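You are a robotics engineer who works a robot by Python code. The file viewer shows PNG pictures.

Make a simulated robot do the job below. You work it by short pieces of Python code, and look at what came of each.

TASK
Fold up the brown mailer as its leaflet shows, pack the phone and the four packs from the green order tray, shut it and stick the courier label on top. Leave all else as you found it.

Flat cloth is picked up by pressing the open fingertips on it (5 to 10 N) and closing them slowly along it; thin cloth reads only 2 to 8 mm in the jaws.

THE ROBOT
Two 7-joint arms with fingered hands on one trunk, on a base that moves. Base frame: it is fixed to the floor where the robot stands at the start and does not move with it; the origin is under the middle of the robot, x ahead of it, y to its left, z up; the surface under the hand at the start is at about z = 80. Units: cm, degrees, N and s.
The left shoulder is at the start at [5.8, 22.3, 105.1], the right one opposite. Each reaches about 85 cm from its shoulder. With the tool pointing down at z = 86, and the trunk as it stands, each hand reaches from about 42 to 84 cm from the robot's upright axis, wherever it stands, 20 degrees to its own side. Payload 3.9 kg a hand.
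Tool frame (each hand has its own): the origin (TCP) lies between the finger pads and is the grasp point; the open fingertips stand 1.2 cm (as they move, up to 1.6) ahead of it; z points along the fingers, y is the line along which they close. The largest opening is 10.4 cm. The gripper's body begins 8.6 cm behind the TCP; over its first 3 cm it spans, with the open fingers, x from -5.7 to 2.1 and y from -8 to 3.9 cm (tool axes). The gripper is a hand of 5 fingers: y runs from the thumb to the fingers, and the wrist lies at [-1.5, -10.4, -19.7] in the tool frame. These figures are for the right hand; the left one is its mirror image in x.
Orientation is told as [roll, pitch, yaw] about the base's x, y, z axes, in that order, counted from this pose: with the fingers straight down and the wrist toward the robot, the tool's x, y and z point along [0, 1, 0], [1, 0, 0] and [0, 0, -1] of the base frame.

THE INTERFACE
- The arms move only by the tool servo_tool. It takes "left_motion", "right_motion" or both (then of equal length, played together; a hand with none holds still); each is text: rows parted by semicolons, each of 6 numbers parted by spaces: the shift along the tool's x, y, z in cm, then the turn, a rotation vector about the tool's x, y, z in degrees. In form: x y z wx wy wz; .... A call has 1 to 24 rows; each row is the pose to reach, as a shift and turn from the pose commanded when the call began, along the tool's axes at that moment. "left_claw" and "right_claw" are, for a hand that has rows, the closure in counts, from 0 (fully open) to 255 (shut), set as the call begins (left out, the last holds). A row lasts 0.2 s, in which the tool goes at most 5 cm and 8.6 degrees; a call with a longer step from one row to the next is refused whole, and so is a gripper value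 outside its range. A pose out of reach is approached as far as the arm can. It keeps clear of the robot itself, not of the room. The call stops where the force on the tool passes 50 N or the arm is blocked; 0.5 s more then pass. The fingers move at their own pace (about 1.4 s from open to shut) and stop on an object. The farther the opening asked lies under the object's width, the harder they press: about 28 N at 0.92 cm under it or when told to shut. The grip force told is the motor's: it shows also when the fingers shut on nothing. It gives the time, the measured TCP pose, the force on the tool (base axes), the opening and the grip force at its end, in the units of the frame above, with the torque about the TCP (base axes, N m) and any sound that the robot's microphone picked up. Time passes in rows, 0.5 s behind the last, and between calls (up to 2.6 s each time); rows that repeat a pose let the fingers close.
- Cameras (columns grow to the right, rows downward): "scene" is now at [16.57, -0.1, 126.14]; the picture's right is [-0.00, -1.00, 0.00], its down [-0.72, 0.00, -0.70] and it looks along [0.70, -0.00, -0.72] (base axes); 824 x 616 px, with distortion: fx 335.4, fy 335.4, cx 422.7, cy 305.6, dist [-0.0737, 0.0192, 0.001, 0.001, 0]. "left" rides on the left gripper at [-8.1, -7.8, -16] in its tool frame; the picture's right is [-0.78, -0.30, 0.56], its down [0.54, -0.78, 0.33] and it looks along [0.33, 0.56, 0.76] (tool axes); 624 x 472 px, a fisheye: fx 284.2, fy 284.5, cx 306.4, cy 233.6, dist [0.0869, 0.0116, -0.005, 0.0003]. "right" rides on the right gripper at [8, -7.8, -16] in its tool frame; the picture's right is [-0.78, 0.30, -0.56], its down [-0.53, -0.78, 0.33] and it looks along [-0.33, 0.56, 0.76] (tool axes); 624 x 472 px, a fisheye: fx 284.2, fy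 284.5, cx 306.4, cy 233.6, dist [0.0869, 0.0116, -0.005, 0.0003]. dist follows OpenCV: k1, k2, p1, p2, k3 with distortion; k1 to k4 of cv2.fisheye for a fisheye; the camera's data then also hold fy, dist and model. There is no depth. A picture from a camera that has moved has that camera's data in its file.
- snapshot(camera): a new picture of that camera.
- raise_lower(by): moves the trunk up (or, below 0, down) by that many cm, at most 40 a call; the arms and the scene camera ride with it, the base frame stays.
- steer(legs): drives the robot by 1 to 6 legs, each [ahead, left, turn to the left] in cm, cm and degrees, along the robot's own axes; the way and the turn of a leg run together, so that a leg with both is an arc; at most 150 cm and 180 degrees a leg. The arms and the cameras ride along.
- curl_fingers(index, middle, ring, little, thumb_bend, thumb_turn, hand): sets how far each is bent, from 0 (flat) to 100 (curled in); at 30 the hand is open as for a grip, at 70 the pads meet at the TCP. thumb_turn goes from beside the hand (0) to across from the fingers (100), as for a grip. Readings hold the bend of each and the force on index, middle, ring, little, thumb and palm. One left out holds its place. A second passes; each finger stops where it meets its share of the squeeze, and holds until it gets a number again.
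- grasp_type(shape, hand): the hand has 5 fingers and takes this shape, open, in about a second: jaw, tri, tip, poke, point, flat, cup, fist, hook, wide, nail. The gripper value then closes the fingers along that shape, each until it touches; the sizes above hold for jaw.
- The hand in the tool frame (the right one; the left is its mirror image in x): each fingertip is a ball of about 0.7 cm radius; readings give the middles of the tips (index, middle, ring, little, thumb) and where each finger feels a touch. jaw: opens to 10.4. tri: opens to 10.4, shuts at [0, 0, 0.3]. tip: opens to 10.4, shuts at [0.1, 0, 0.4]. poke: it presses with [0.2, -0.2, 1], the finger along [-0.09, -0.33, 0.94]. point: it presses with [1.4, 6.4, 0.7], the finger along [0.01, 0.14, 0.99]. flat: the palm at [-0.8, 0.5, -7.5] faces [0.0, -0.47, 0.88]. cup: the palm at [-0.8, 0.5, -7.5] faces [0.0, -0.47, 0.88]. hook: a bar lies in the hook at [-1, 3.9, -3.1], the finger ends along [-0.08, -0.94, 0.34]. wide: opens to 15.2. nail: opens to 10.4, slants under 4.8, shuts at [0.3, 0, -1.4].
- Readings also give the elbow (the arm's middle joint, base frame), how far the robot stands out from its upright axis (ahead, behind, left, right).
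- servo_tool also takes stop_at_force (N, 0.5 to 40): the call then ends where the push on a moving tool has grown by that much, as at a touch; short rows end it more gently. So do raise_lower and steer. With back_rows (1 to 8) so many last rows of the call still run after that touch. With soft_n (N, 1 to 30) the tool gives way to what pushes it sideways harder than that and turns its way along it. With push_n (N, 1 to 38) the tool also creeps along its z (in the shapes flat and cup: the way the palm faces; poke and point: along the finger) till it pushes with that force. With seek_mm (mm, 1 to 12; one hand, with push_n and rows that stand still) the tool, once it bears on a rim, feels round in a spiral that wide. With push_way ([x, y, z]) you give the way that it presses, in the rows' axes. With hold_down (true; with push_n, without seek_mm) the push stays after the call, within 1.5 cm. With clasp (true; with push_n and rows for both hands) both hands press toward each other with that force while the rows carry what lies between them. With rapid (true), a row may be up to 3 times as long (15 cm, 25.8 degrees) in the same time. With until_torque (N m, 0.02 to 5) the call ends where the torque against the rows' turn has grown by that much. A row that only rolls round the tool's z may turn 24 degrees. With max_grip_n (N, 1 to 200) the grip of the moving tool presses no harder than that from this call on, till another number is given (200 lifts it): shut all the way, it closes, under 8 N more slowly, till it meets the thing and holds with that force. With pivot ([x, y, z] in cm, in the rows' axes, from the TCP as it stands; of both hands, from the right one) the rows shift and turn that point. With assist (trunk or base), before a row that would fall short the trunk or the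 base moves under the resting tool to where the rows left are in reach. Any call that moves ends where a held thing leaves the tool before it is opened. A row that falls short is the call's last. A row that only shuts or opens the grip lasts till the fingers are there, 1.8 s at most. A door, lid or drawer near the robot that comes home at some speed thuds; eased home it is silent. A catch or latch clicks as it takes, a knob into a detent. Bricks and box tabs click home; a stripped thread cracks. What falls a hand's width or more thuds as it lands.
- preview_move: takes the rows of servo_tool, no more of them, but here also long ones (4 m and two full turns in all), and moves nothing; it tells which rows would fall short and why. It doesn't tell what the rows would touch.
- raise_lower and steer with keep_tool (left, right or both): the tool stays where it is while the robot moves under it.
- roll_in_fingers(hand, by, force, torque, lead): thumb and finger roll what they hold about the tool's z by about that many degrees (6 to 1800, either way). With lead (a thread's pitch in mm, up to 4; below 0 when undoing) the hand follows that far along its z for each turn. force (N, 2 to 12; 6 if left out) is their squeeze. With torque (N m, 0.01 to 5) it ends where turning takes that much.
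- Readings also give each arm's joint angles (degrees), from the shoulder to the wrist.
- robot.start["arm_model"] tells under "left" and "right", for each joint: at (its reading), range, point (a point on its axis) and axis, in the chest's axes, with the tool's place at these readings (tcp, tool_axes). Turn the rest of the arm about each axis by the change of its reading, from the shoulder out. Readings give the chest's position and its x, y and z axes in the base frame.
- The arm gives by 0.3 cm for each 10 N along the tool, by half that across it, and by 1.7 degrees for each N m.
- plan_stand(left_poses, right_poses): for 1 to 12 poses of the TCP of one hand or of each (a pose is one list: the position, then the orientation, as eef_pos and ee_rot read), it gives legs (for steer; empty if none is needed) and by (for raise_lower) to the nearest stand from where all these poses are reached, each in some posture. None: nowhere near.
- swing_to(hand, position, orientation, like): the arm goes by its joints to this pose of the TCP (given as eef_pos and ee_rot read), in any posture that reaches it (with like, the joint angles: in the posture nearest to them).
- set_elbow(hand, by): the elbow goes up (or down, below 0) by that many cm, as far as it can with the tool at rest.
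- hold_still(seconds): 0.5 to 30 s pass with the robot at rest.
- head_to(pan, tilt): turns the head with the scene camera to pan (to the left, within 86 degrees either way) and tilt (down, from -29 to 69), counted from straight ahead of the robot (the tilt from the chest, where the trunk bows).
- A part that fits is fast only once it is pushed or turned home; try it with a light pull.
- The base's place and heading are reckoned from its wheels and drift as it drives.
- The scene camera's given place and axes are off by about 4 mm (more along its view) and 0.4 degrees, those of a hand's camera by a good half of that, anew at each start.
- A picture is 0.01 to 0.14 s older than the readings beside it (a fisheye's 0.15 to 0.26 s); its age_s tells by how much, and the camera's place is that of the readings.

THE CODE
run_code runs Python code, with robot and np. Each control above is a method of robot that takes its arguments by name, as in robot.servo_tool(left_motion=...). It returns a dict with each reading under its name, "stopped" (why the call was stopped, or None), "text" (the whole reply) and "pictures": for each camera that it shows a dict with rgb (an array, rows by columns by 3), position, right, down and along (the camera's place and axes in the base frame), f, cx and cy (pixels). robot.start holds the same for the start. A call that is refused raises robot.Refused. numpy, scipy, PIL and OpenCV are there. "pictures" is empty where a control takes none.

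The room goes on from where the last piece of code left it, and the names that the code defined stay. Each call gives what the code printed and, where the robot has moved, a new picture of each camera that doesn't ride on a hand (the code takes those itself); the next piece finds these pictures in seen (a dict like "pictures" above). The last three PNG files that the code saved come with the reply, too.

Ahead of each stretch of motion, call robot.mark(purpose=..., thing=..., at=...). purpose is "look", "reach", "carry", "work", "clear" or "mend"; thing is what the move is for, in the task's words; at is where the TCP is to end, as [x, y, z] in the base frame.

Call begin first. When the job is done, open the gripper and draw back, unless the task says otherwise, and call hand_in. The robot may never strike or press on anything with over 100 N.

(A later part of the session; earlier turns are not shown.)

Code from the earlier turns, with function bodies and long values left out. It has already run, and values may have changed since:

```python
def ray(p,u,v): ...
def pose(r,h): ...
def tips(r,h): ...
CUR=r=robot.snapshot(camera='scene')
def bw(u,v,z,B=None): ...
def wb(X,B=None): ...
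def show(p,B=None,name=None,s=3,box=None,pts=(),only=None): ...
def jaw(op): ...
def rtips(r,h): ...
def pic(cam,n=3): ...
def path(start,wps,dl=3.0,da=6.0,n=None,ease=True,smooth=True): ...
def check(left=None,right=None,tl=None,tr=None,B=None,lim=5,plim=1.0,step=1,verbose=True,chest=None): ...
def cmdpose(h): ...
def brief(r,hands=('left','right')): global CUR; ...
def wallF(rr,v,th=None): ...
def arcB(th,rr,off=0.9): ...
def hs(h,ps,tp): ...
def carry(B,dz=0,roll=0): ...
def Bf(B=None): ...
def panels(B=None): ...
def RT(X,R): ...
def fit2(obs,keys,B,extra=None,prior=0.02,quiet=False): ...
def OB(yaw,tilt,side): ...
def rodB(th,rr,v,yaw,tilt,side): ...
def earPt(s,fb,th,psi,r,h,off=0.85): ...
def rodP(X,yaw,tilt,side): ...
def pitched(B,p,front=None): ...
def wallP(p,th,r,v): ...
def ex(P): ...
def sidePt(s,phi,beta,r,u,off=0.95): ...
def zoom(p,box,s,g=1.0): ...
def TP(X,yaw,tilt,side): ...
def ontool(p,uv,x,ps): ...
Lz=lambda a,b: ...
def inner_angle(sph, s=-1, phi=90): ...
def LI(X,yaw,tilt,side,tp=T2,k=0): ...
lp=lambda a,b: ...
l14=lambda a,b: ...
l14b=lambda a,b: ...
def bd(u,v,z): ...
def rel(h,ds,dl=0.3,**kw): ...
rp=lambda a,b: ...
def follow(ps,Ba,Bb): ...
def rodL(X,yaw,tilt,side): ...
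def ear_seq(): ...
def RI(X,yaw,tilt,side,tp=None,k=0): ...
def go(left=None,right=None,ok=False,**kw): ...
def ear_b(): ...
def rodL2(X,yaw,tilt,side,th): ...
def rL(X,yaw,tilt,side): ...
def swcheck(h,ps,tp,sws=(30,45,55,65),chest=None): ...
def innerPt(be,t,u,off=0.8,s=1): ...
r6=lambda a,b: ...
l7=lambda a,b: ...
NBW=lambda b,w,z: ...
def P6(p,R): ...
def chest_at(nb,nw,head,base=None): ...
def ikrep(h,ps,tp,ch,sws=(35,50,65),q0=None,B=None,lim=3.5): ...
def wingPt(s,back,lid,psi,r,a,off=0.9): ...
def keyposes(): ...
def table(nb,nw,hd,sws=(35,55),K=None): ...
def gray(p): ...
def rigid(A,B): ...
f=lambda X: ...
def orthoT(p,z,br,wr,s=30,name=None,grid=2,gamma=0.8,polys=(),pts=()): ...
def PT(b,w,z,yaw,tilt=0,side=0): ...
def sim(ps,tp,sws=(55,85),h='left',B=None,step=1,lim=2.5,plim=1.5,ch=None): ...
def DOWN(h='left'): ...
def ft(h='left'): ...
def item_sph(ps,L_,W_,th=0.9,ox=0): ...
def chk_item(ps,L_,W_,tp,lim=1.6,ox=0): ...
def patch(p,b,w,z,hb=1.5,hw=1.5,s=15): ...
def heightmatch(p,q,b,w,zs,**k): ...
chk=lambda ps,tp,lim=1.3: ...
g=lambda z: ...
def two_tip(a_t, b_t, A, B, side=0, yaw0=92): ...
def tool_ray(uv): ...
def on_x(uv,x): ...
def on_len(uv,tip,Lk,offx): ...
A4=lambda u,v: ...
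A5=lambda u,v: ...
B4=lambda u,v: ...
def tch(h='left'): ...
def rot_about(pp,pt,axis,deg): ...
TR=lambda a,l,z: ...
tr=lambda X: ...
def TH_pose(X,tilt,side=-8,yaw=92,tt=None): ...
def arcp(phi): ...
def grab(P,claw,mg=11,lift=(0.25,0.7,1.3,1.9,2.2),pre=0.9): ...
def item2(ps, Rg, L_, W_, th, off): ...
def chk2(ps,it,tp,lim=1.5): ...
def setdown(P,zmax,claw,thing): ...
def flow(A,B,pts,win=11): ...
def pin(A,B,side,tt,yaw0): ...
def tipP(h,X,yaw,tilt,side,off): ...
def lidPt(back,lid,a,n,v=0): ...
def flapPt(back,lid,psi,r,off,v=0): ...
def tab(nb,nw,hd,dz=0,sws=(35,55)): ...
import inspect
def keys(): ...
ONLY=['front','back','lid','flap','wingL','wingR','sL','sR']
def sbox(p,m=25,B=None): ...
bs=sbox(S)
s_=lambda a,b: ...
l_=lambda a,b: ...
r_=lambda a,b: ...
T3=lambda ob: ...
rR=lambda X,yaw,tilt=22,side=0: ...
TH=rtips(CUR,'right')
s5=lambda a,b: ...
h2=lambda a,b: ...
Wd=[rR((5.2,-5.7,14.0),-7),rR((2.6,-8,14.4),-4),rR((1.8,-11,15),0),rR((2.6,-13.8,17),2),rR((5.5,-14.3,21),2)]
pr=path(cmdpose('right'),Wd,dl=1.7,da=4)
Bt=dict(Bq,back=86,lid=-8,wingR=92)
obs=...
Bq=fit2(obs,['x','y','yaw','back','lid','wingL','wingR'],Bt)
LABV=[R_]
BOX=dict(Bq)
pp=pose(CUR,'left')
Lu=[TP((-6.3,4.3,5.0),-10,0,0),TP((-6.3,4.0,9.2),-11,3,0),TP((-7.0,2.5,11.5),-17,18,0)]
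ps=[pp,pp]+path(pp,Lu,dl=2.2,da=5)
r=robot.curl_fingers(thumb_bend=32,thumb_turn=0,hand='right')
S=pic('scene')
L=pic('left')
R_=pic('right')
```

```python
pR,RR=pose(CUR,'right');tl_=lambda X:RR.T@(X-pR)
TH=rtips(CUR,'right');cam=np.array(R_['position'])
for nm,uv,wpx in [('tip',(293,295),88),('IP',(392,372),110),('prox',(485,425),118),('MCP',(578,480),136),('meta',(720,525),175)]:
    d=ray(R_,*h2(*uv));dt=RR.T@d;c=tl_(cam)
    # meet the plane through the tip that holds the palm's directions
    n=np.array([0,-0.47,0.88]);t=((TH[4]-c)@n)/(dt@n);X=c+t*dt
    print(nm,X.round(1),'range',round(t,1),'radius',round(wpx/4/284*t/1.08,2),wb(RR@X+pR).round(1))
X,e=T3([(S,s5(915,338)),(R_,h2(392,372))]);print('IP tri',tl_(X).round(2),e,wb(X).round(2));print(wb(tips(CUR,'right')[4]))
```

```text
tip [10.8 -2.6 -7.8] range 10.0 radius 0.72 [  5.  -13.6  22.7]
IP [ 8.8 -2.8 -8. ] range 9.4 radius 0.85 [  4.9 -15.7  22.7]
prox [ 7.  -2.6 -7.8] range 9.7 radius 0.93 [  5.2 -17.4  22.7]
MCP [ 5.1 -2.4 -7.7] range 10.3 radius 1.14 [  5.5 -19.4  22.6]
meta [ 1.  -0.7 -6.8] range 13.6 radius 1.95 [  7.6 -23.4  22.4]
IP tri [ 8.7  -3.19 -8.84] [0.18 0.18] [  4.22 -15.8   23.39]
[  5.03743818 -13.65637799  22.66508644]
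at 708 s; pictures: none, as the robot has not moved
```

```python
TL=rtips(CUR,'left');TH=rtips(CUR,'right')
def rod(back,lid,psi,r,v=-3.5,off=1.0):
    th=np.radians(back+lid+psi+90);return tipP('right',flapPt(back,lid,psi,r,off,v),-14*np.cos(th)+3,22,10*np.sin(th),TH[4])
def sup(back,lid,a,n=1.0,v=-4.3): return tipP('left',lidPt(back,lid,a,n,v),-22,28,0,TL[1])
b0,l0=BOX['back'],BOX['lid']
Ra=[tipP('right',(11.5,-13,24.3),9,22,0,TH[4]),tipP('right',(13.6,-9.5,24.2),15,22,0,TH[4]),rod(b0,l0,0,5.2,off=1.8)]
La=[sup(89,1,11.3)]
n=9;pr=path(cmdpose('right'),Ra,n=n);pl=path(cmdpose('left'),La,n=n)
check(left=pl,right=pr,tl=TL,tr=TH,B=BOX,lim=5,plim=1.8)
FS=[(89,1,0,5.2,11.3),(89,1,15,5.1,11.1),(89,1,30,4.9,10.9),(89,1,50,4.6,10.5),(89,1,70,4.3,10.1),(89,1,90,4.0,9.6)]
check(left=[sup(b,l,a) for b,l,p_,r_r,a in FS],right=[rod(b,l,p_,r_r) for b,l,p_,r_r,a in FS],tl=TL,tr=TH,B=[dict(BOX,back=b,lid=l,flap=p_) for b,l,p_,r_r,a in FS],lim=5,plim=1.8)
print([wb(x).round(1) for x in (np.array(CUR['left_fingertips'])@La[0][1].T+La[0][0])])
```

```text
0  l:[60.5 -3.5 90.3] {}{} r:[ 71.7 -33.8  96.9] {}{} pair 13.6
1  l:[60.8 -4.  90.4] {}{} r:[ 73.5 -34.1  97.4] {}{} pair 13.8
2  l:[61.1 -4.6 90.7] {}{} r:[ 75.8 -34.2  97.8] {}{} pair 14.0
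3  l:[61.6 -5.4 90.9] {}{} r:[ 78.3 -34.2  98. ] {}{} pair 14.1
4  l:[62.  -6.1 91.2] {}{} r:[ 80.9 -32.5  98. ] {}{} pair 12.9
5  l:[62.4 -6.9 91.5] {}{} r:[ 82.4 -30.3  97.9] {}{'flap': (1.5, 28)} pair 11.0
6  l:[62.8 -7.5 91.7] {}{} r:[ 83.2 -28.2  97.7] {}{'flap': (1.6, 28)} pair 9.6
7  l:[63.1 -8.  91.9] {}{} r:[ 83.6 -26.3  97.6] {}{'flap': (1.3, 28)} pair 8.5
8  l:[63.3 -8.4 92. ] {}{} r:[ 83.7 -24.6  97.4] {}{'flap': (1.0, 28)} pair 7.8
0  l:[63.3 -8.4 92. ] {}{'lid': (0.2, 7), 'flap': (0.7, 7)} r:[ 78.3 -23.3  98.7] {}{'flap': (0.1, 28)} pair 5.2
1  l:[63.3 -8.4 91.8] {}{'lid': (0.2, 7), 'flap': (0.8, 7)} r:[ 76.7 -23.4  99.2] {}{'flap': (0.2, 28)} pair 5.0
2  l:[63.3 -8.4 91.6] {}{'lid': (0.2, 7), 'flap': (1.0, 7)} r:[ 75.1 -23.5  99.2] {}{'flap': (0.1, 28)} pair 4.5
3  l:[63.3 -8.4 91.2] {}{'lid': (0.2, 7), 'flap': (1.3, 14)} r:[ 73.  -23.6  98.6] {}{'flap': (0.1, 28)} pair 3.6
4  l:[63.3 -8.4 90.8] {}{'lid': (0.2, 7), 'flap': (1.6, 14)} r:[ 71.1 -23.8  97.7] {}{'flap': (0.2, 28)} pair 2.7
5  l:[63.3 -8.4 90.3] {}{'lid': (0.2, 7), 'flap': (1.0, 18)} r:[ 69.7 -24.   96.4] {}{'flap': (0.1, 28)} pair 1.7
[array([ 3.6, -5.9, 18.9]), array([ 5.6, -4.3, 18.7]), array([ 5.5, -1.8, 18.8]), array([ 4. ,  1. , 18.8]), array([-4.3, -1.7, 10.7])]
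at 708 s; pictures: none, as the robot has not moved
```

```python
def rod(back,lid,psi,r,v=-3.5,off=1.0,tilt=None):
    th=np.radians(back+lid+psi+90);return tipP('right',flapPt(back,lid,psi,r,off,v),-14*np.cos(th)+3,22-9*min(psi,90)/90 if tilt is None else tilt,10*np.sin(th),TH[4])
robot.mark(purpose='reach',thing='brown mailer (tuck flap)',at=Ra[-1][0].round(1).tolist())
r=go(left=pl,right=pr)
W=[(84,-4,0,5.2,11.3)]+FS[:4]
Rw=[rod(b,l,p_,r_r) for b,l,p_,r_r,a in W]
pr=path(cmdpose('right'),Rw,dl=0.9,da=3.5);n=len(pr);print(n)
k=int(n*0.5);pl=[La[0]]*k+path(La[0],[sup(89,1,10.5)],n=n-k,ease=False)
robot.mark(purpose='work',thing='brown mailer (fold the tuck flap in)',at=Rw[-1][0].round(1).tolist())
r=go(left=pl,right=pr)
print(CUR['right_fingertips'][4],wb(tips(CUR,'right')[4]).round(2),[wb(x).round(1) for x in tips(CUR,'left')])
S=pic('scene');L=pic('left');R_=pic('right');Bt=dict(BOX,back=89,lid=1,flap=50)
show(S,Bt,'s.png',5,bs,only=ONLY);show(L,Bt,'l.png',2,only=ONLY);show(R_,Bt,'r.png',2,only=ONLY)
```

```text
t 710.1 stopped: None
left [63.18, -8.35, 91.86] [0.1, -28.1, -38.0] F [1.4, 0.2, 0.9] op 11.32 g 0.0 ff [0.1, 0.0, 0.0, 0.0, 0.0, 0.1] q [27, 28, -40, 119, 12, -57, 29] sw 41 {}
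right [83.84, -24.51, 97.65] [2.3, -22.2, 0.6] F [0.7, 1.0, -0.2] op 14.91 g 0.1 ff [0.1, 0.1, 0.0, 0.0, 0.0, 0.0] q [87, 19, -96, 61, 44, -35, 58] sw 94 {}
16
t 713.7 stopped: None
left [63.31, -8.17, 91.37] [0.5, -28.2, -38.3] F [-5.5, 2.4, -0.7] op 11.32 g 3.0 ff [0.0, 5.9, 0.0, 0.0, 0.0, 0.1] q [26, 28, -40, 118, 12, -55, 29] sw 41 {}
right [72.43, -23.69, 98.26] [-7.2, -16.4, -4.8] F [4.7, -1.8, 1.9] op 13.46 g 2.4 ff [0.0, 0.1, 0.0, 0.0, 5.4, 0.0] q [91, 27, -97, 92, 35, -66, 73] sw 95 {}
  > left_touch: [-, [1.53, 11.76, -2.5], -, -, -]
  > right_touch: [-, -, -, -, [8.53, -2.7, -7.68]]
[10.51, -1.12, -7.28] [ 5.45 -3.61 23.61] [array([ 3.5, -5.8, 18.2]), array([ 5.6, -4.1, 18.7]), array([ 5.4, -1.6, 18.2]), array([ 3.9,  1.2, 18.2]), array([-4.6, -0.7,  9.6])]
at 715 s; pictures: scene, s.png, l.png, r.png
```

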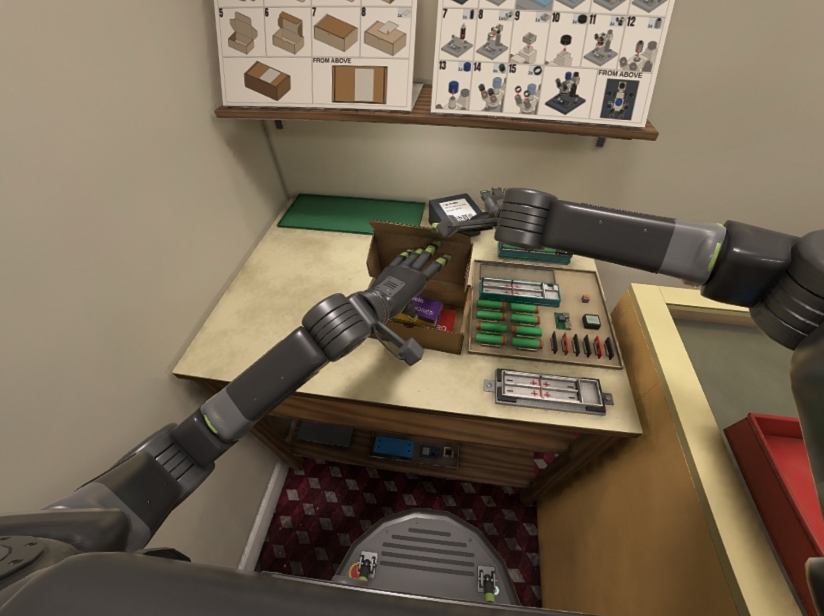

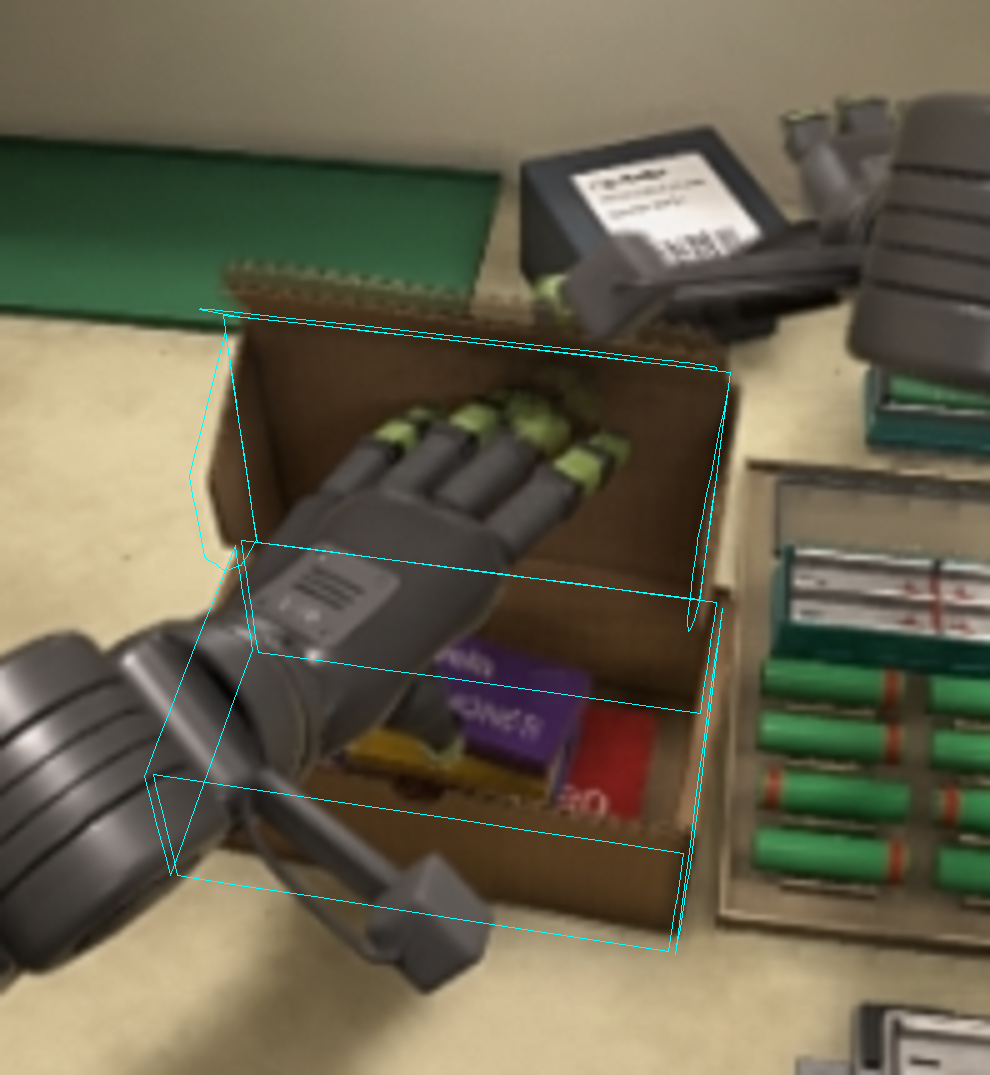

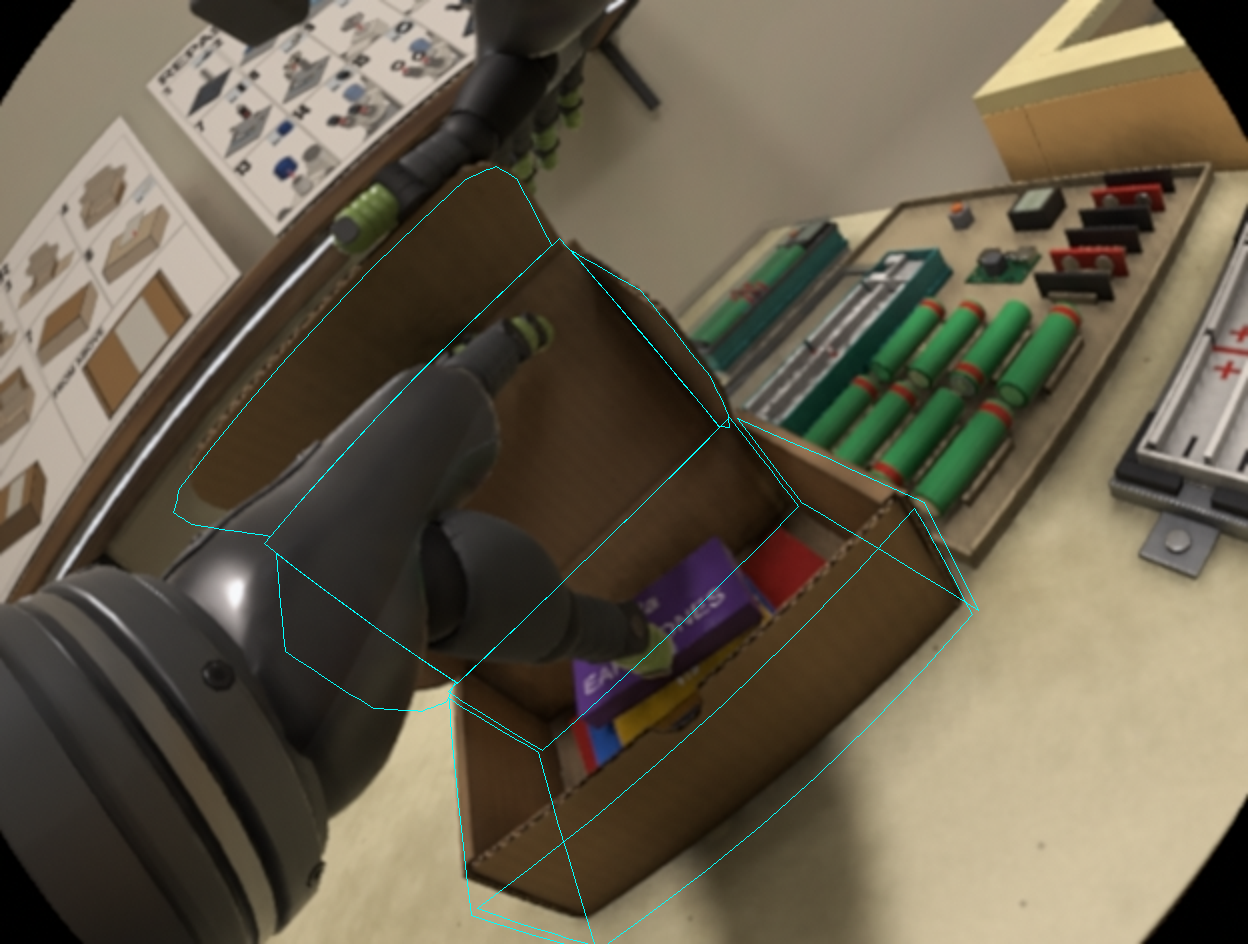

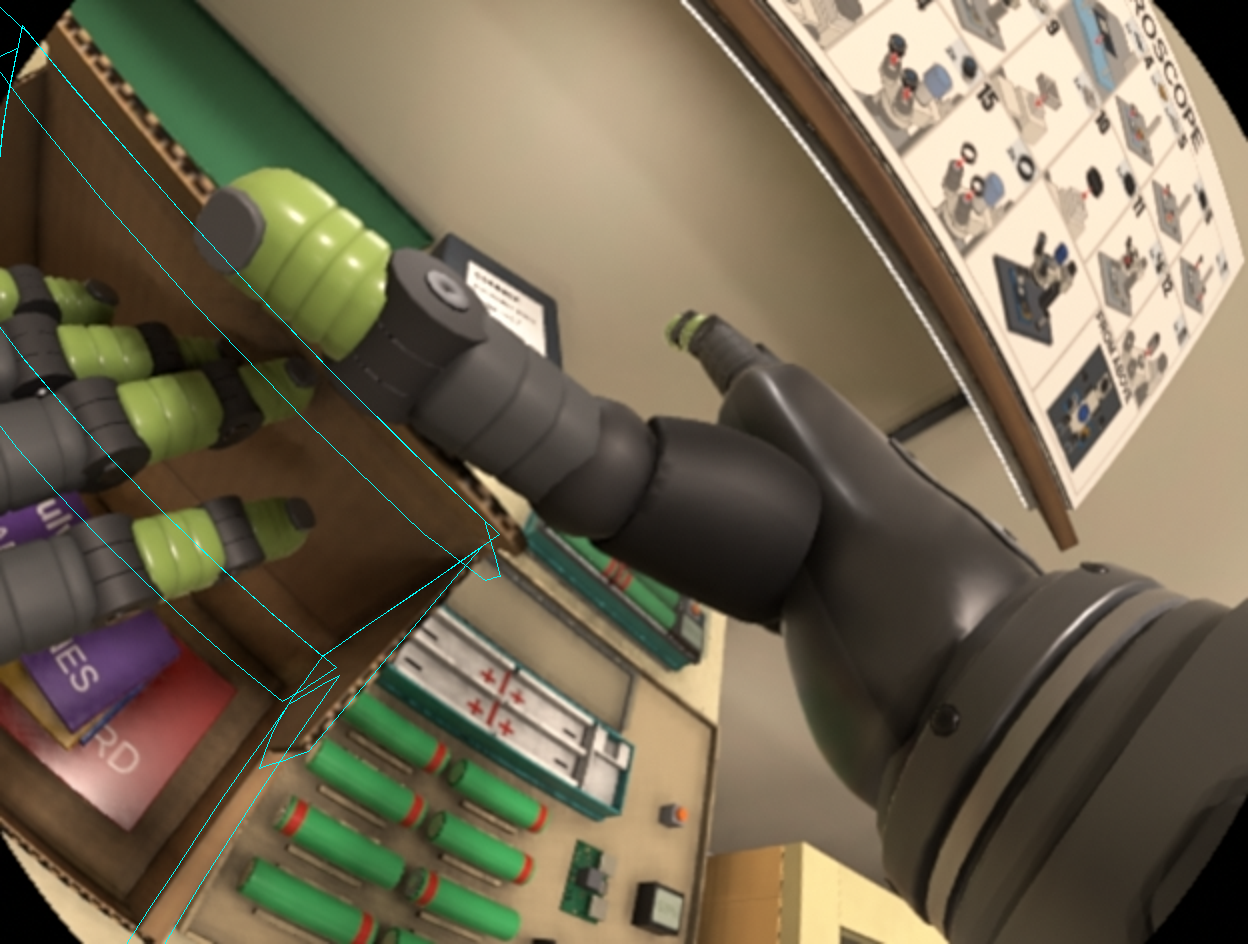

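```python
obs=[(S,s5(742,372),'lid',3),(S,s5(210,470),'wingL',4),(S,s5(686,825),'front',3),(S,s5(682,926),'base',0),(S,s5(728,590),'back',3),
(L,h2(576,242),'lid',3),(L,h2(655,298),'wingR',4),(L,h2(903,493),'front',3),(L,h2(963,598),'base',0),(L,h2(470,868),'front',2),(L,h2(585,914),'base',3),(L,h2(733,413),'back',3),(L,h2(455,168),'flap',5),(L,h2(192,470),'flap',4),
(R_,h2(305,742),'wingR',4)]
Bq=fit2(obs,['x','y','yaw','back','lid','flap','pitch'],dict(Bt,flap=38))
print(wb(np.array([Bq['x'],Bq['y'],80.15])))
show(S,Bq,'s.png',5,bs,only=ONLY);show(L,Bq,'l.png',2,only=ONLY);show(R_,Bq,'r.png',2,only=ONLY)
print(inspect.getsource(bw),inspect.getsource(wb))
```

```text
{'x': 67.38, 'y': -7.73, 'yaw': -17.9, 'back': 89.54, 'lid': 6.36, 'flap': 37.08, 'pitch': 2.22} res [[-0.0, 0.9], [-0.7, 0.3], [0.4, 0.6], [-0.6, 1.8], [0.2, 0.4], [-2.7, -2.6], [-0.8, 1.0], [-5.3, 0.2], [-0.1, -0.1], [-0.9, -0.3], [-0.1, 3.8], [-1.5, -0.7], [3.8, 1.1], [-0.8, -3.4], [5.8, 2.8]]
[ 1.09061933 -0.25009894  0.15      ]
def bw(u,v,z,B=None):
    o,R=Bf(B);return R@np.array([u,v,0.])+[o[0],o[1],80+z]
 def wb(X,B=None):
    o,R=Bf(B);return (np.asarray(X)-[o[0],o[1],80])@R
at 715 s; pictures: s.png, l.png, r.png
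```

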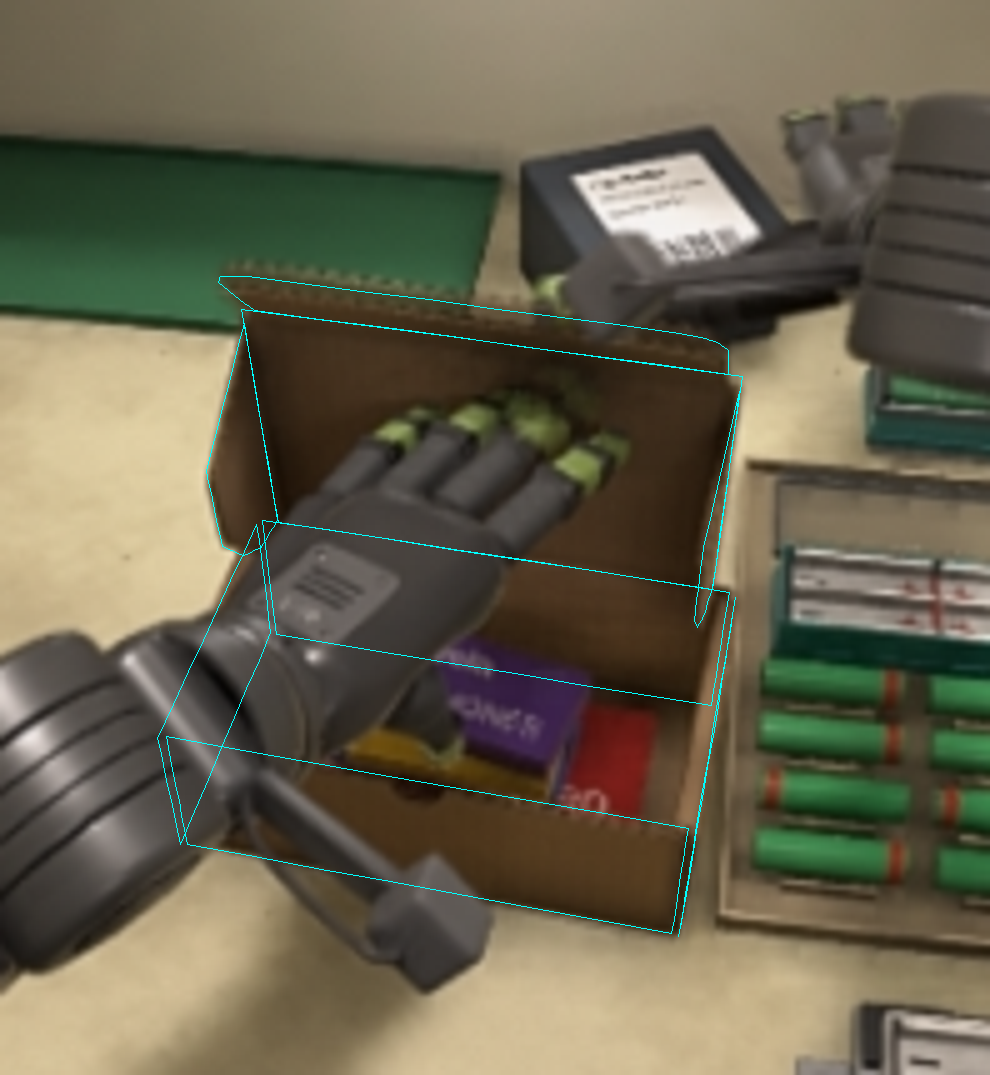

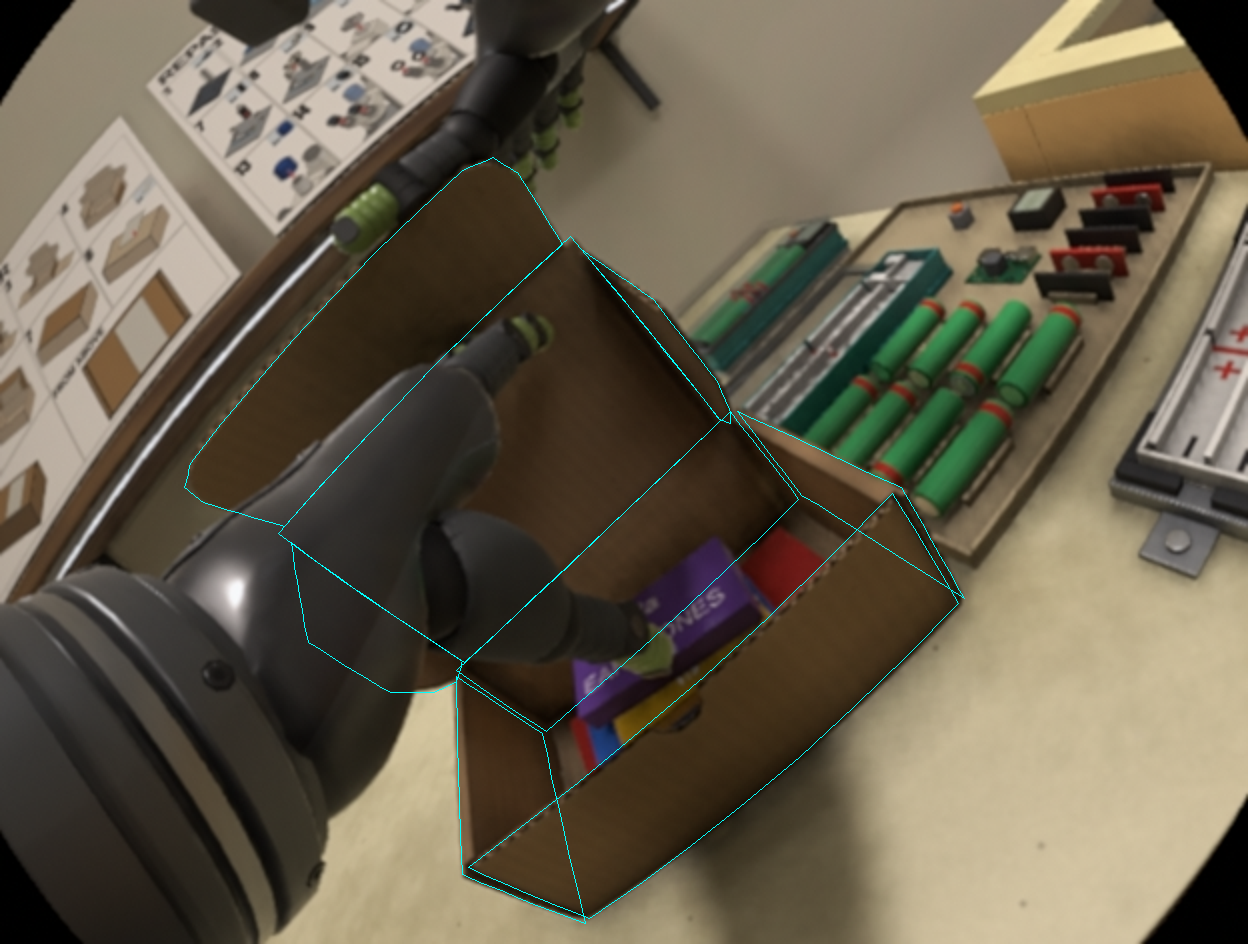

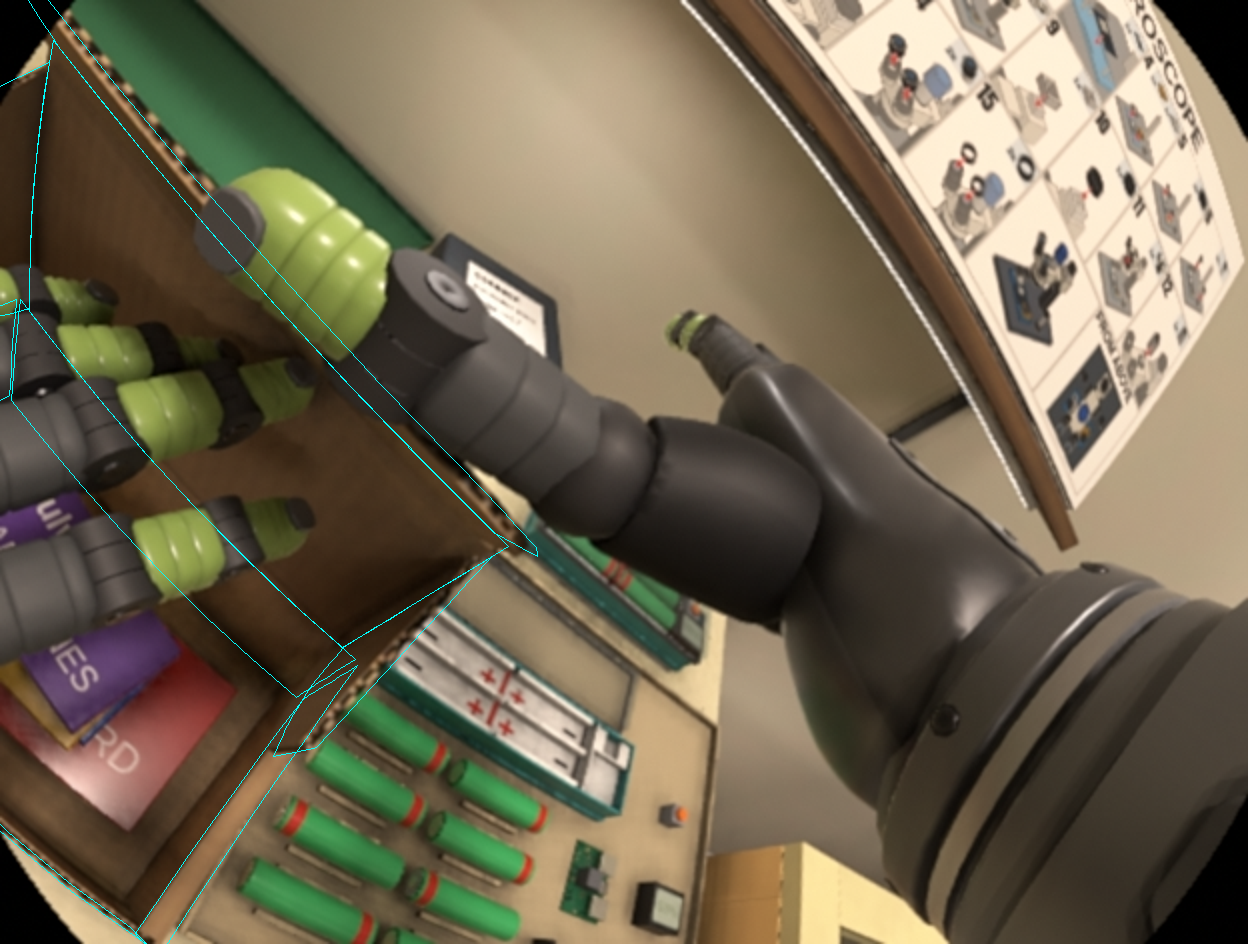

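```python
Bold=dict(BOX);BOX=dict(Bq,pitch=0,back=90,lid=3.6);BOX=fit2(obs,['x','y','yaw','back','lid','flap'],BOX)
b,l=BOX['back'],BOX['lid'];print(lidPt(b,l,12.35,0),wb(tips(CUR,'left')[1]),wb(cmdpose('right')[0]+cmdpose('right')[1]@TH[4]))
FS=[(60,4.5),(75,4.25),(92,4.0)]
Rw=[rod(b,l,p_,r_r,v=-3.4) for p_,r_r in FS]
pl0=cmdpose('left');Lw=(pl0[0]+bd(-0.1,0,-1.2),pl0[1])
pr=path(cmdpose('right'),Rw,dl=0.7,da=3);n=len(pr);pl=path(pl0,[Lw],n=n)
check(left=pl,right=pr,tl=TL,tr=TH,B=dict(BOX,flap=90),lim=5,plim=1.0,step=3)
robot.mark(purpose='work',thing='brown mailer (fold the tuck flap in)',at=Rw[-1][0].round(1).tolist())
r=go(left=pl,right=pr)
print(CUR['right_fingertips'][4],wb(tips(CUR,'right')[4]).round(2),[wb(x).round(1) for x in tips(CUR,'left')])
S=pic('scene');L=pic('left');R_=pic('right');Bt=dict(BOX,flap=85)
show(S,Bt,'s.png',5,bs,only=ONLY);show(L,Bt,'l.png',2,only=ONLY);show(R_,Bt,'r.png',2,only=ONLY)
```

```text
{'x': 67.72, 'y': -7.81, 'yaw': -18.23, 'back': 89.61, 'lid': 5.36, 'flap': 39.7} res [[-0.0, 0.8], [-1.1, 0.2], [0.0, 1.2], [-0.8, 1.2], [0.4, -0.4], [-3.8, -4.9], [-1.0, 0.2], [-4.7, 2.9], [-2.2, 0.4], [0.8, -0.4], [0.2, 0.9], [-2.7, -2.5], [4.3, 0.4], [-2.9, -0.8], [3.8, 5.6]]
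[ 5.4097577   0.         19.75339731] [ 4.33323488 -3.73000083 18.67396362] [ 2.2038184  -3.23266155 23.4100399 ]
0  l:[63.5 -8.2 91.3] {}{'lid': (0.3, 7), 'flap': (-0.6, 18)} r:[ 72.  -23.7  98.1] {}{} pair 3.3
3  l:[63.4 -8.2 91. ] {}{'lid': (0.4, 7), 'flap': (-0.2, 18)} r:[ 70.5 -24.   97.5] {}{} pair 3.0
6  l:[63.4 -8.2 90.5] {}{'lid': (0.5, 7), 'flap': (0.2, 18)} r:[ 69.  -24.1  96.2] {}{} pair 2.1
9  l:[63.4 -8.2 90.2] {}{'lid': (0.5, 7), 'flap': (0.5, 18)} r:[ 68.1 -24.1  95.1] {}{'flap': (0.0, 28)} pair 1.5
t 717.2 stopped: None
left [63.46, -8.29, 90.19] [0.2, -28.1, -38.1] F [-0.3, 0.0, 0.2] op 11.31 g 0.0 ff [0.1, 0.0, 0.0, 0.1, 0.0, 0.1] q [26, 28, -40, 117, 11, -54, 29] sw 41 {}
right [68.19, -24.26, 95.25] [-9.2, -12.5, -16.7] F [-1.5, -1.4, 2.2] op 17.37 g 1.4 ff [0.0, 0.1, 0.1, 0.0, 2.4, 0.0] q [90, 24, -99, 96, 36, -82, 84] sw 96 {}
  > right_touch: [-, -, -, -, [8.65, -3.94, -8.26]]
[10.34, -5.27, -9.6] [-1.56 -3.92 21.75] [array([ 2.5, -5.5, 17. ]), array([ 4.4, -3.7, 16.9]), array([ 4.3, -1.3, 16.9]), array([ 2.7,  1.5, 16.9]), array([-5.8, -0.7,  8.5])]
at 717 s; pictures: scene, s.png, l.png, r.png
```

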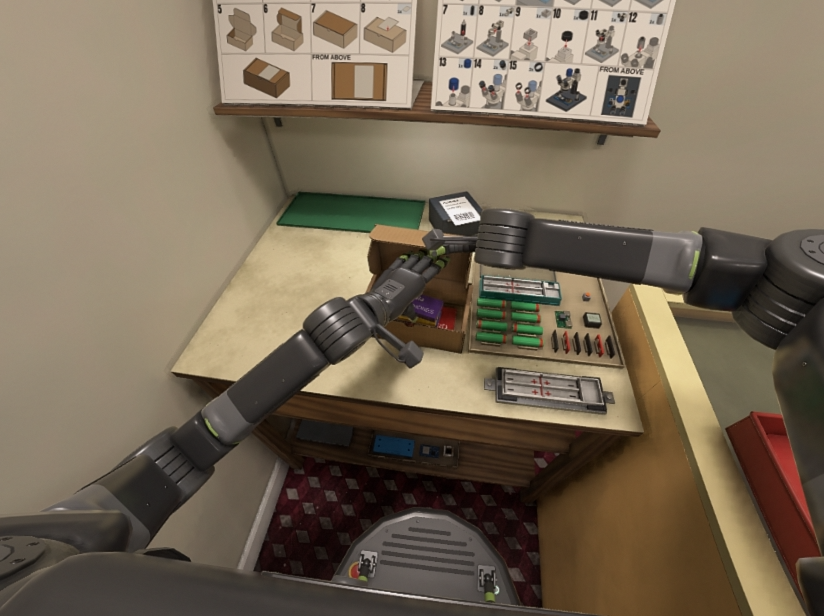

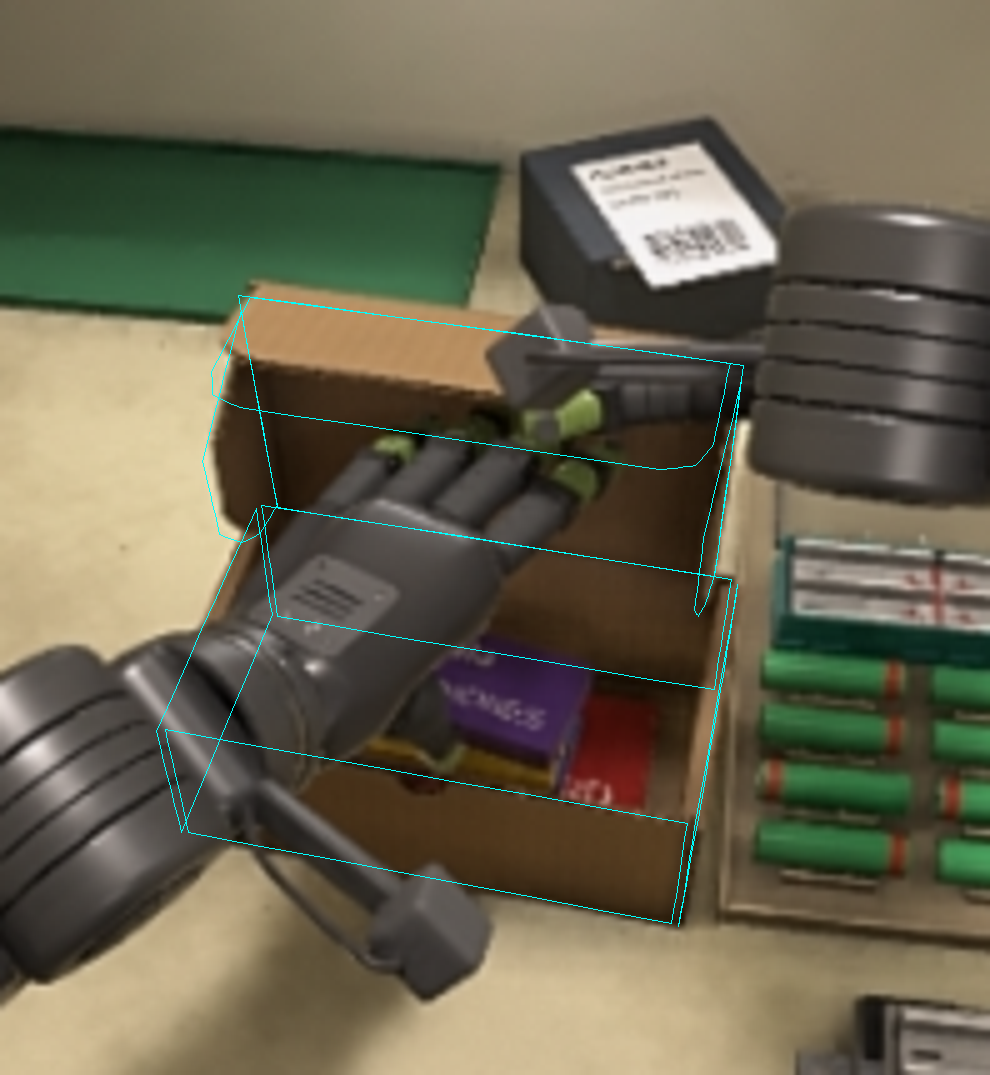

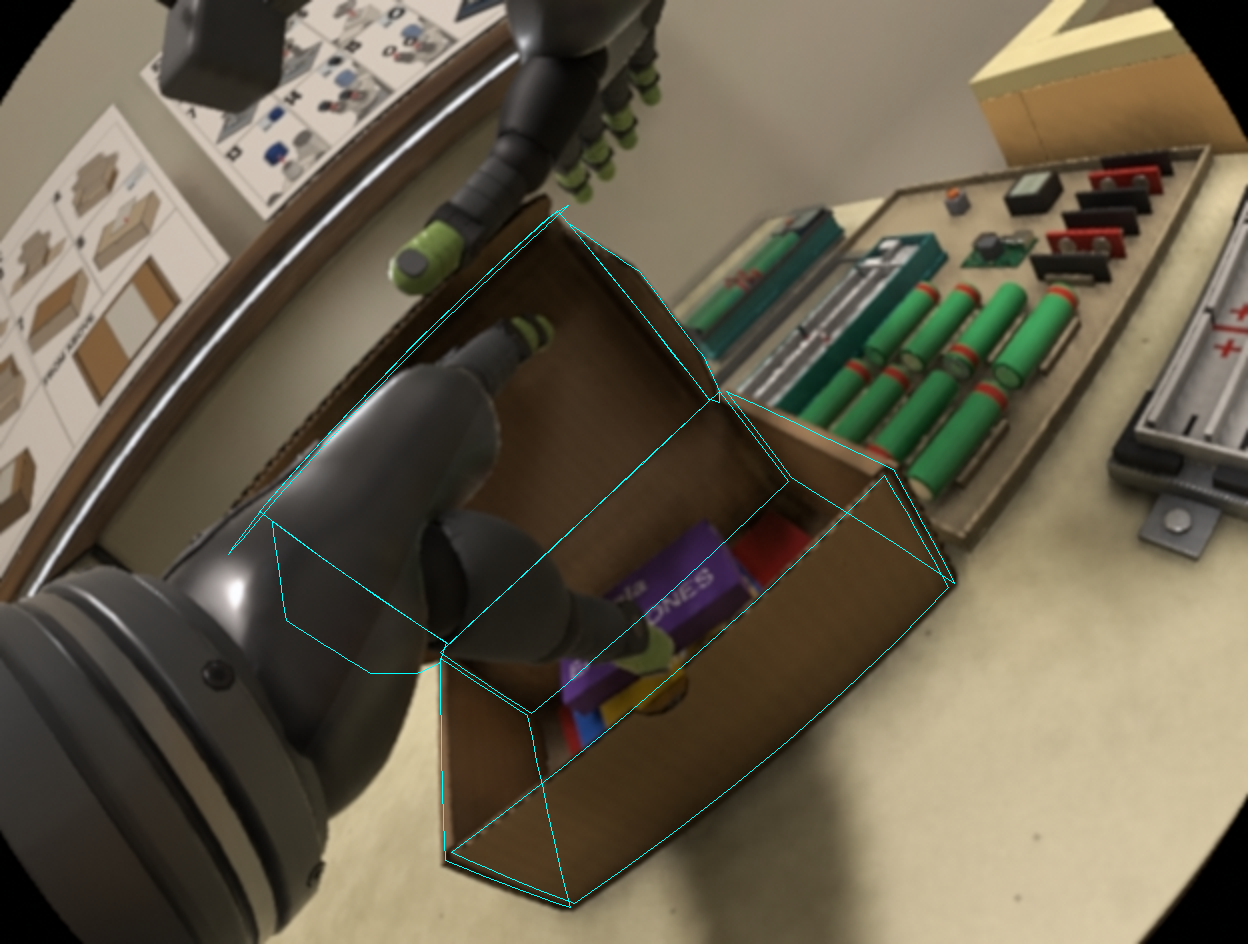

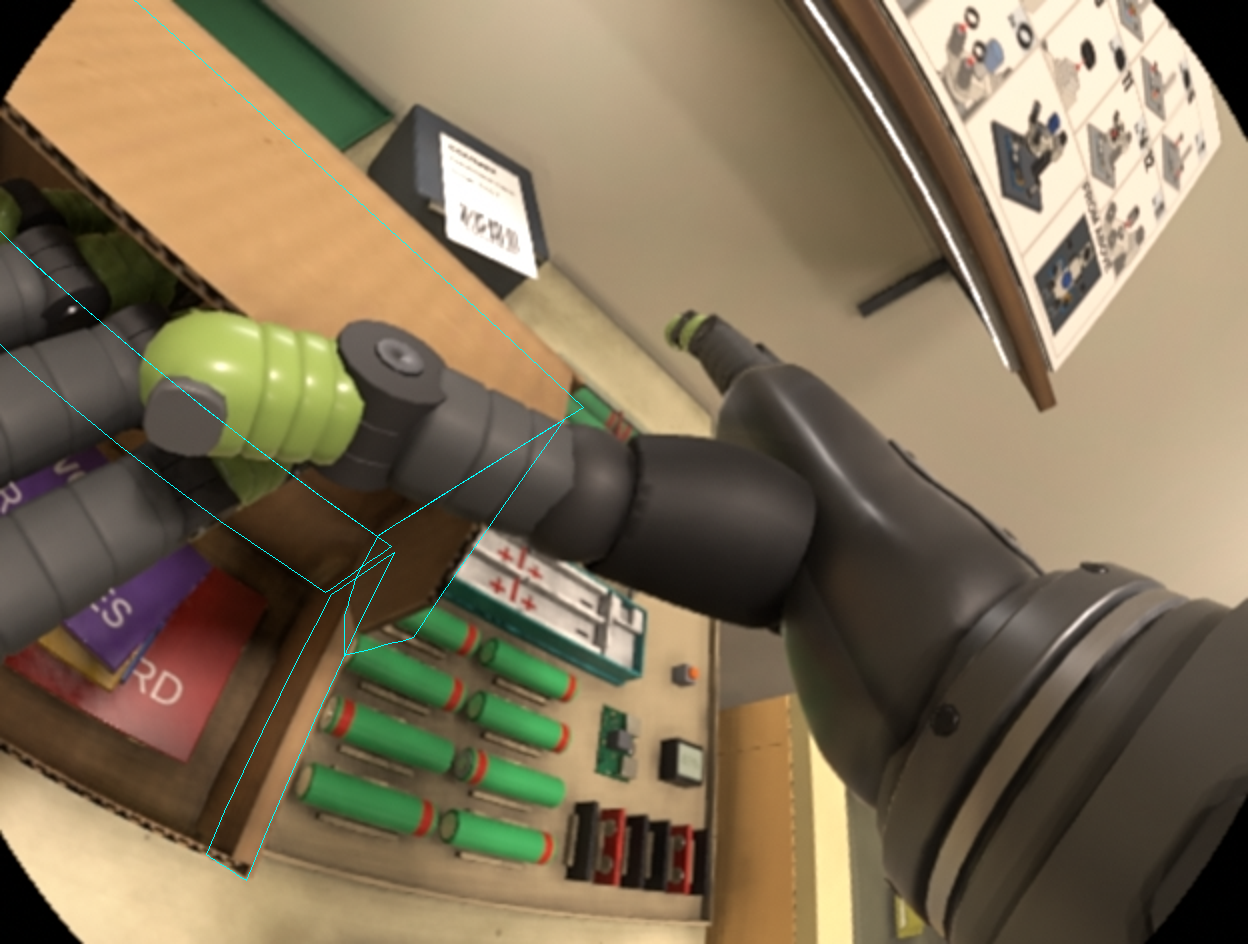

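```python
LABV.append(S)
FM=np.array([-1.1,5.9,0.4])
fL=lambda X,tilt=0,yaw=0:tipP('left',X,yaw,tilt,0,FM)
rT=lambda X,yaw,tilt=15,side=0:tipP('right',X,yaw,tilt,side,TH[4])
print(wb(cmdpose('left')[0]),wb(cmdpose('right')[0]+cmdpose('right')[1]@TH[4]))
Ra=[rT((2.4,-3.5,23.5),8,14,-8),rT((3.3,-5,26.6),10,16,-6),rT((2.5,-12,27.3),12,16,-3),rT((-1,-17,25),16,16,0)]
La=[TP((-7.5,-0.8,12.0),-20,27,0),TP((-10.5,-0.3,15.5),-16,25,0),TP((-10.5,0,21),-11,22,0)]
n=13;pr=path(cmdpose('right'),Ra,n=n);pl=path(cmdpose('left'),La,n=n)
check(left=pl,right=pr,tl=jaw(10),tr=TH,B=dict(BOX,back=88,lid=-1,flap=45),lim=5,plim=1.2)
Lb=[TP((-7,0,26),-6,18,0),TP((-1.5,0,26.8),-2,10,0),TP((3,-0.5,23.5),0,3,0),fL((9.0,0.6,18.3))]
sim(path(La[-1],Lb,n=10),jaw(10),sws=(40,55),B=dict(BOX,back=88,lid=-1,flap=45),lim=4,plim=2)
```

```text
[-3.89602422 -1.78857354 10.19      ] [ 1.46065975 -3.53837484 20.31397823]
0  l:[62.9 -7.9 90.4] {}{} r:[ 69.  -24.2  95.8] {}{'flap': (0.9, 33)} pair 5.1
1  l:[62.2 -7.4 90.7] {}{} r:[ 69.8 -24.2  96.7] {}{'flap': (0.2, 32)} pair 6.2
2  l:[61.5 -6.9 91.2] {}{} r:[ 70.6 -24.2  97.7] {}{'flap': (-0.4, 32)} pair 7.4
3  l:[60.7 -6.4 91.7] {}{} r:[ 71.3 -24.4  99.1] {}{'flap': (-0.4, 28)} pair 9.0
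4  l:[59.8 -5.9 92.5] {}{} r:[ 71.9 -25.4 100.8] {}{'flap': (1.1, 28)} pair 11.1
5  l:[58.7 -5.4 93.5] {}{} r:[ 71.8 -26.7 101. ] {}{} pair 12.2
6  l:[57.8 -4.9 94.7] J4:11 {}{} r:[ 71.1 -28.8 101. ] {}{} pair 13.0
7  l:[57.7 -4.8 96. ] J4:9 {}{} r:[ 70.1 -30.8 101. ] {}{} pair 13.6
8  l:[57.7 -4.7 97.2] J4:9 {}{} r:[ 69.2 -32.1 101. ] {}{} pair 13.9
9  l:[57.7 -4.6 98.3] J4:8 {}{} r:[ 68.3 -33.1 100.4] {}{} pair 14.1
10  l:[57.7 -4.6 99.3] J4:8 {}{} r:[ 67.4 -33.8  99.7] {}{} pair 14.2
11  l:[ 57.7  -4.5 100.2] J4:8 {}{} r:[ 66.5 -34.3  98.9] {}{} pair 14.4
12  l:[ 57.7  -4.5 101. ] J4:8 {}{} r:[ 65.7 -34.6  98.2] {}{} pair 14.7
0 (58.0, 8.3, 102.7) d28  | 40: J4:9  | 55: J4:9   [51, 35, -49, 135, 23, -91, 52]
1 (58.9, 8.2, 104.4) d29  | 40: J4:11  | 55: J4:11   [56, 33, -49, 133, 26, -94, 52]
2 (60.4, 8.1, 105.8) d31  | 40: J6:13  | 55: J4:15   [60, 31, -49, 129, 29, -96, 52]
3 (62.6, 7.9, 106.4) d34  | 40: J6:11  | 55: J6:18   [64, 28, -49, 122, 32, -97, 52]
4 (65.7, 7.6, 106.8) d39  | 40: J6:11  | 55: J6:18   [68, 25, -50, 112, 35, -97, 50]
5 (68.6, 7.1, 106.0) d43  | 40: J6:13  | 55: J6:19   [70, 22, -51, 102, 36, -96, 48]
6 (70.6, 6.6, 104.0) d46  | 40: J6:16  | 55: J6:22   [71, 20, -53, 95, 37, -93, 46]
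7 (70.8, 6.6, 102.2) d46  | 40: J6:17  | 55: J6:22  {'lid': (1.8, 7), 'flap': (1.7, 7)} [70, 19, -53, 93, 37, -93, 46]
8 (70.8, 6.6, 100.4) d47  | 40: J6:18  | 55: J6:24  {'lid': (0.7, 7), 'flap': (0.7, 7)} [68, 19, -54, 92, 37, -91, 46]
9 (70.8, 6.6, 98.7) d47  | 40: J6:19  | 55: J6:25  {'lid': (0.3, 2), 'flap': (0.3, 2)} [67, 19, -55, 91, 36, -90, 46]
at 717 s; pictures: none, as the robot has not moved
```

```python
La=[TP((-5.8,-1.2,11.8),-20,26,0),TP((-7.2,-0.7,15.5),-15,19,0),TP((-7.2,-0.3,21),-9,14,0)]
n=12;pr=path(cmdpose('right'),Ra,n=n);pl=path(cmdpose('left'),La,n=n)
check(left=pl,right=pr,tl=jaw(10),tr=TH,B=dict(BOX,back=88,lid=-1,flap=45),lim=5,plim=1.2,step=2)
robot.mark(purpose='reach',thing='brown mailer (back of the lid)',at=La[-1][0].round(1).tolist())
r=go(left=pl,right=pr,left_claw=8)
S=pic('scene');L=pic('left');R_=pic('right');Bt=dict(BOX,back=88,lid=-1,flap=45)
show(S,Bt,'s.png',5,bs,only=ONLY);show(L,Bt,'l.png',2,only=ONLY);show(R_,Bt,'r.png',2,only=ONLY)
```

```text
0  l:[62.9 -7.9 90.6] {}{} r:[ 69.1 -24.2  95.9] {}{'flap': (0.8, 33)} pair 5.0
2  l:[61.9 -7.2 91.7] {}{} r:[ 70.7 -24.2  98. ] {}{'flap': (-0.4, 31)} pair 7.0
4  l:[61.  -6.6 93.6] {}{} r:[ 71.9 -25.8 100.9] {}{} pair 9.7
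6  l:[60.7 -6.1 96.2] {}{} r:[ 70.5 -30.  101. ] {}{} pair 10.9
8  l:[60.7 -5.9 98.5] {}{} r:[ 68.5 -32.9 100.6] {}{} pair 12.3
10  l:[ 60.7  -5.9 100.3] {}{} r:[ 66.6 -34.2  99. ] {}{} pair 13.3
11  l:[ 60.8  -5.8 101. ] {}{} r:[ 65.7 -34.6  98.2] {}{} pair 13.9
t 720.5 stopped: None
left [60.77, -5.97, 100.94] [0.2, -14.1, -27.3] F [0.6, -0.1, -0.2] op 9.77 g 0.0 ff [0.0, 0.0, 0.0, 0.0, 0.1, 0.1] q [44, 22, -38, 126, 21, -97, 36] sw 39 {}
right [65.79, -34.51, 98.19] [-0.1, -16.3, -2.1] F [0.5, -0.8, 0.1] op 17.37 g 0.1 ff [0.0, 0.1, 0.0, 0.0, 0.0, 0.0] q [90, 53, -96, 107, 39, -51, 66] sw 94 {}
at 720 s; pictures: scene, s.png, l.png, r.png
```

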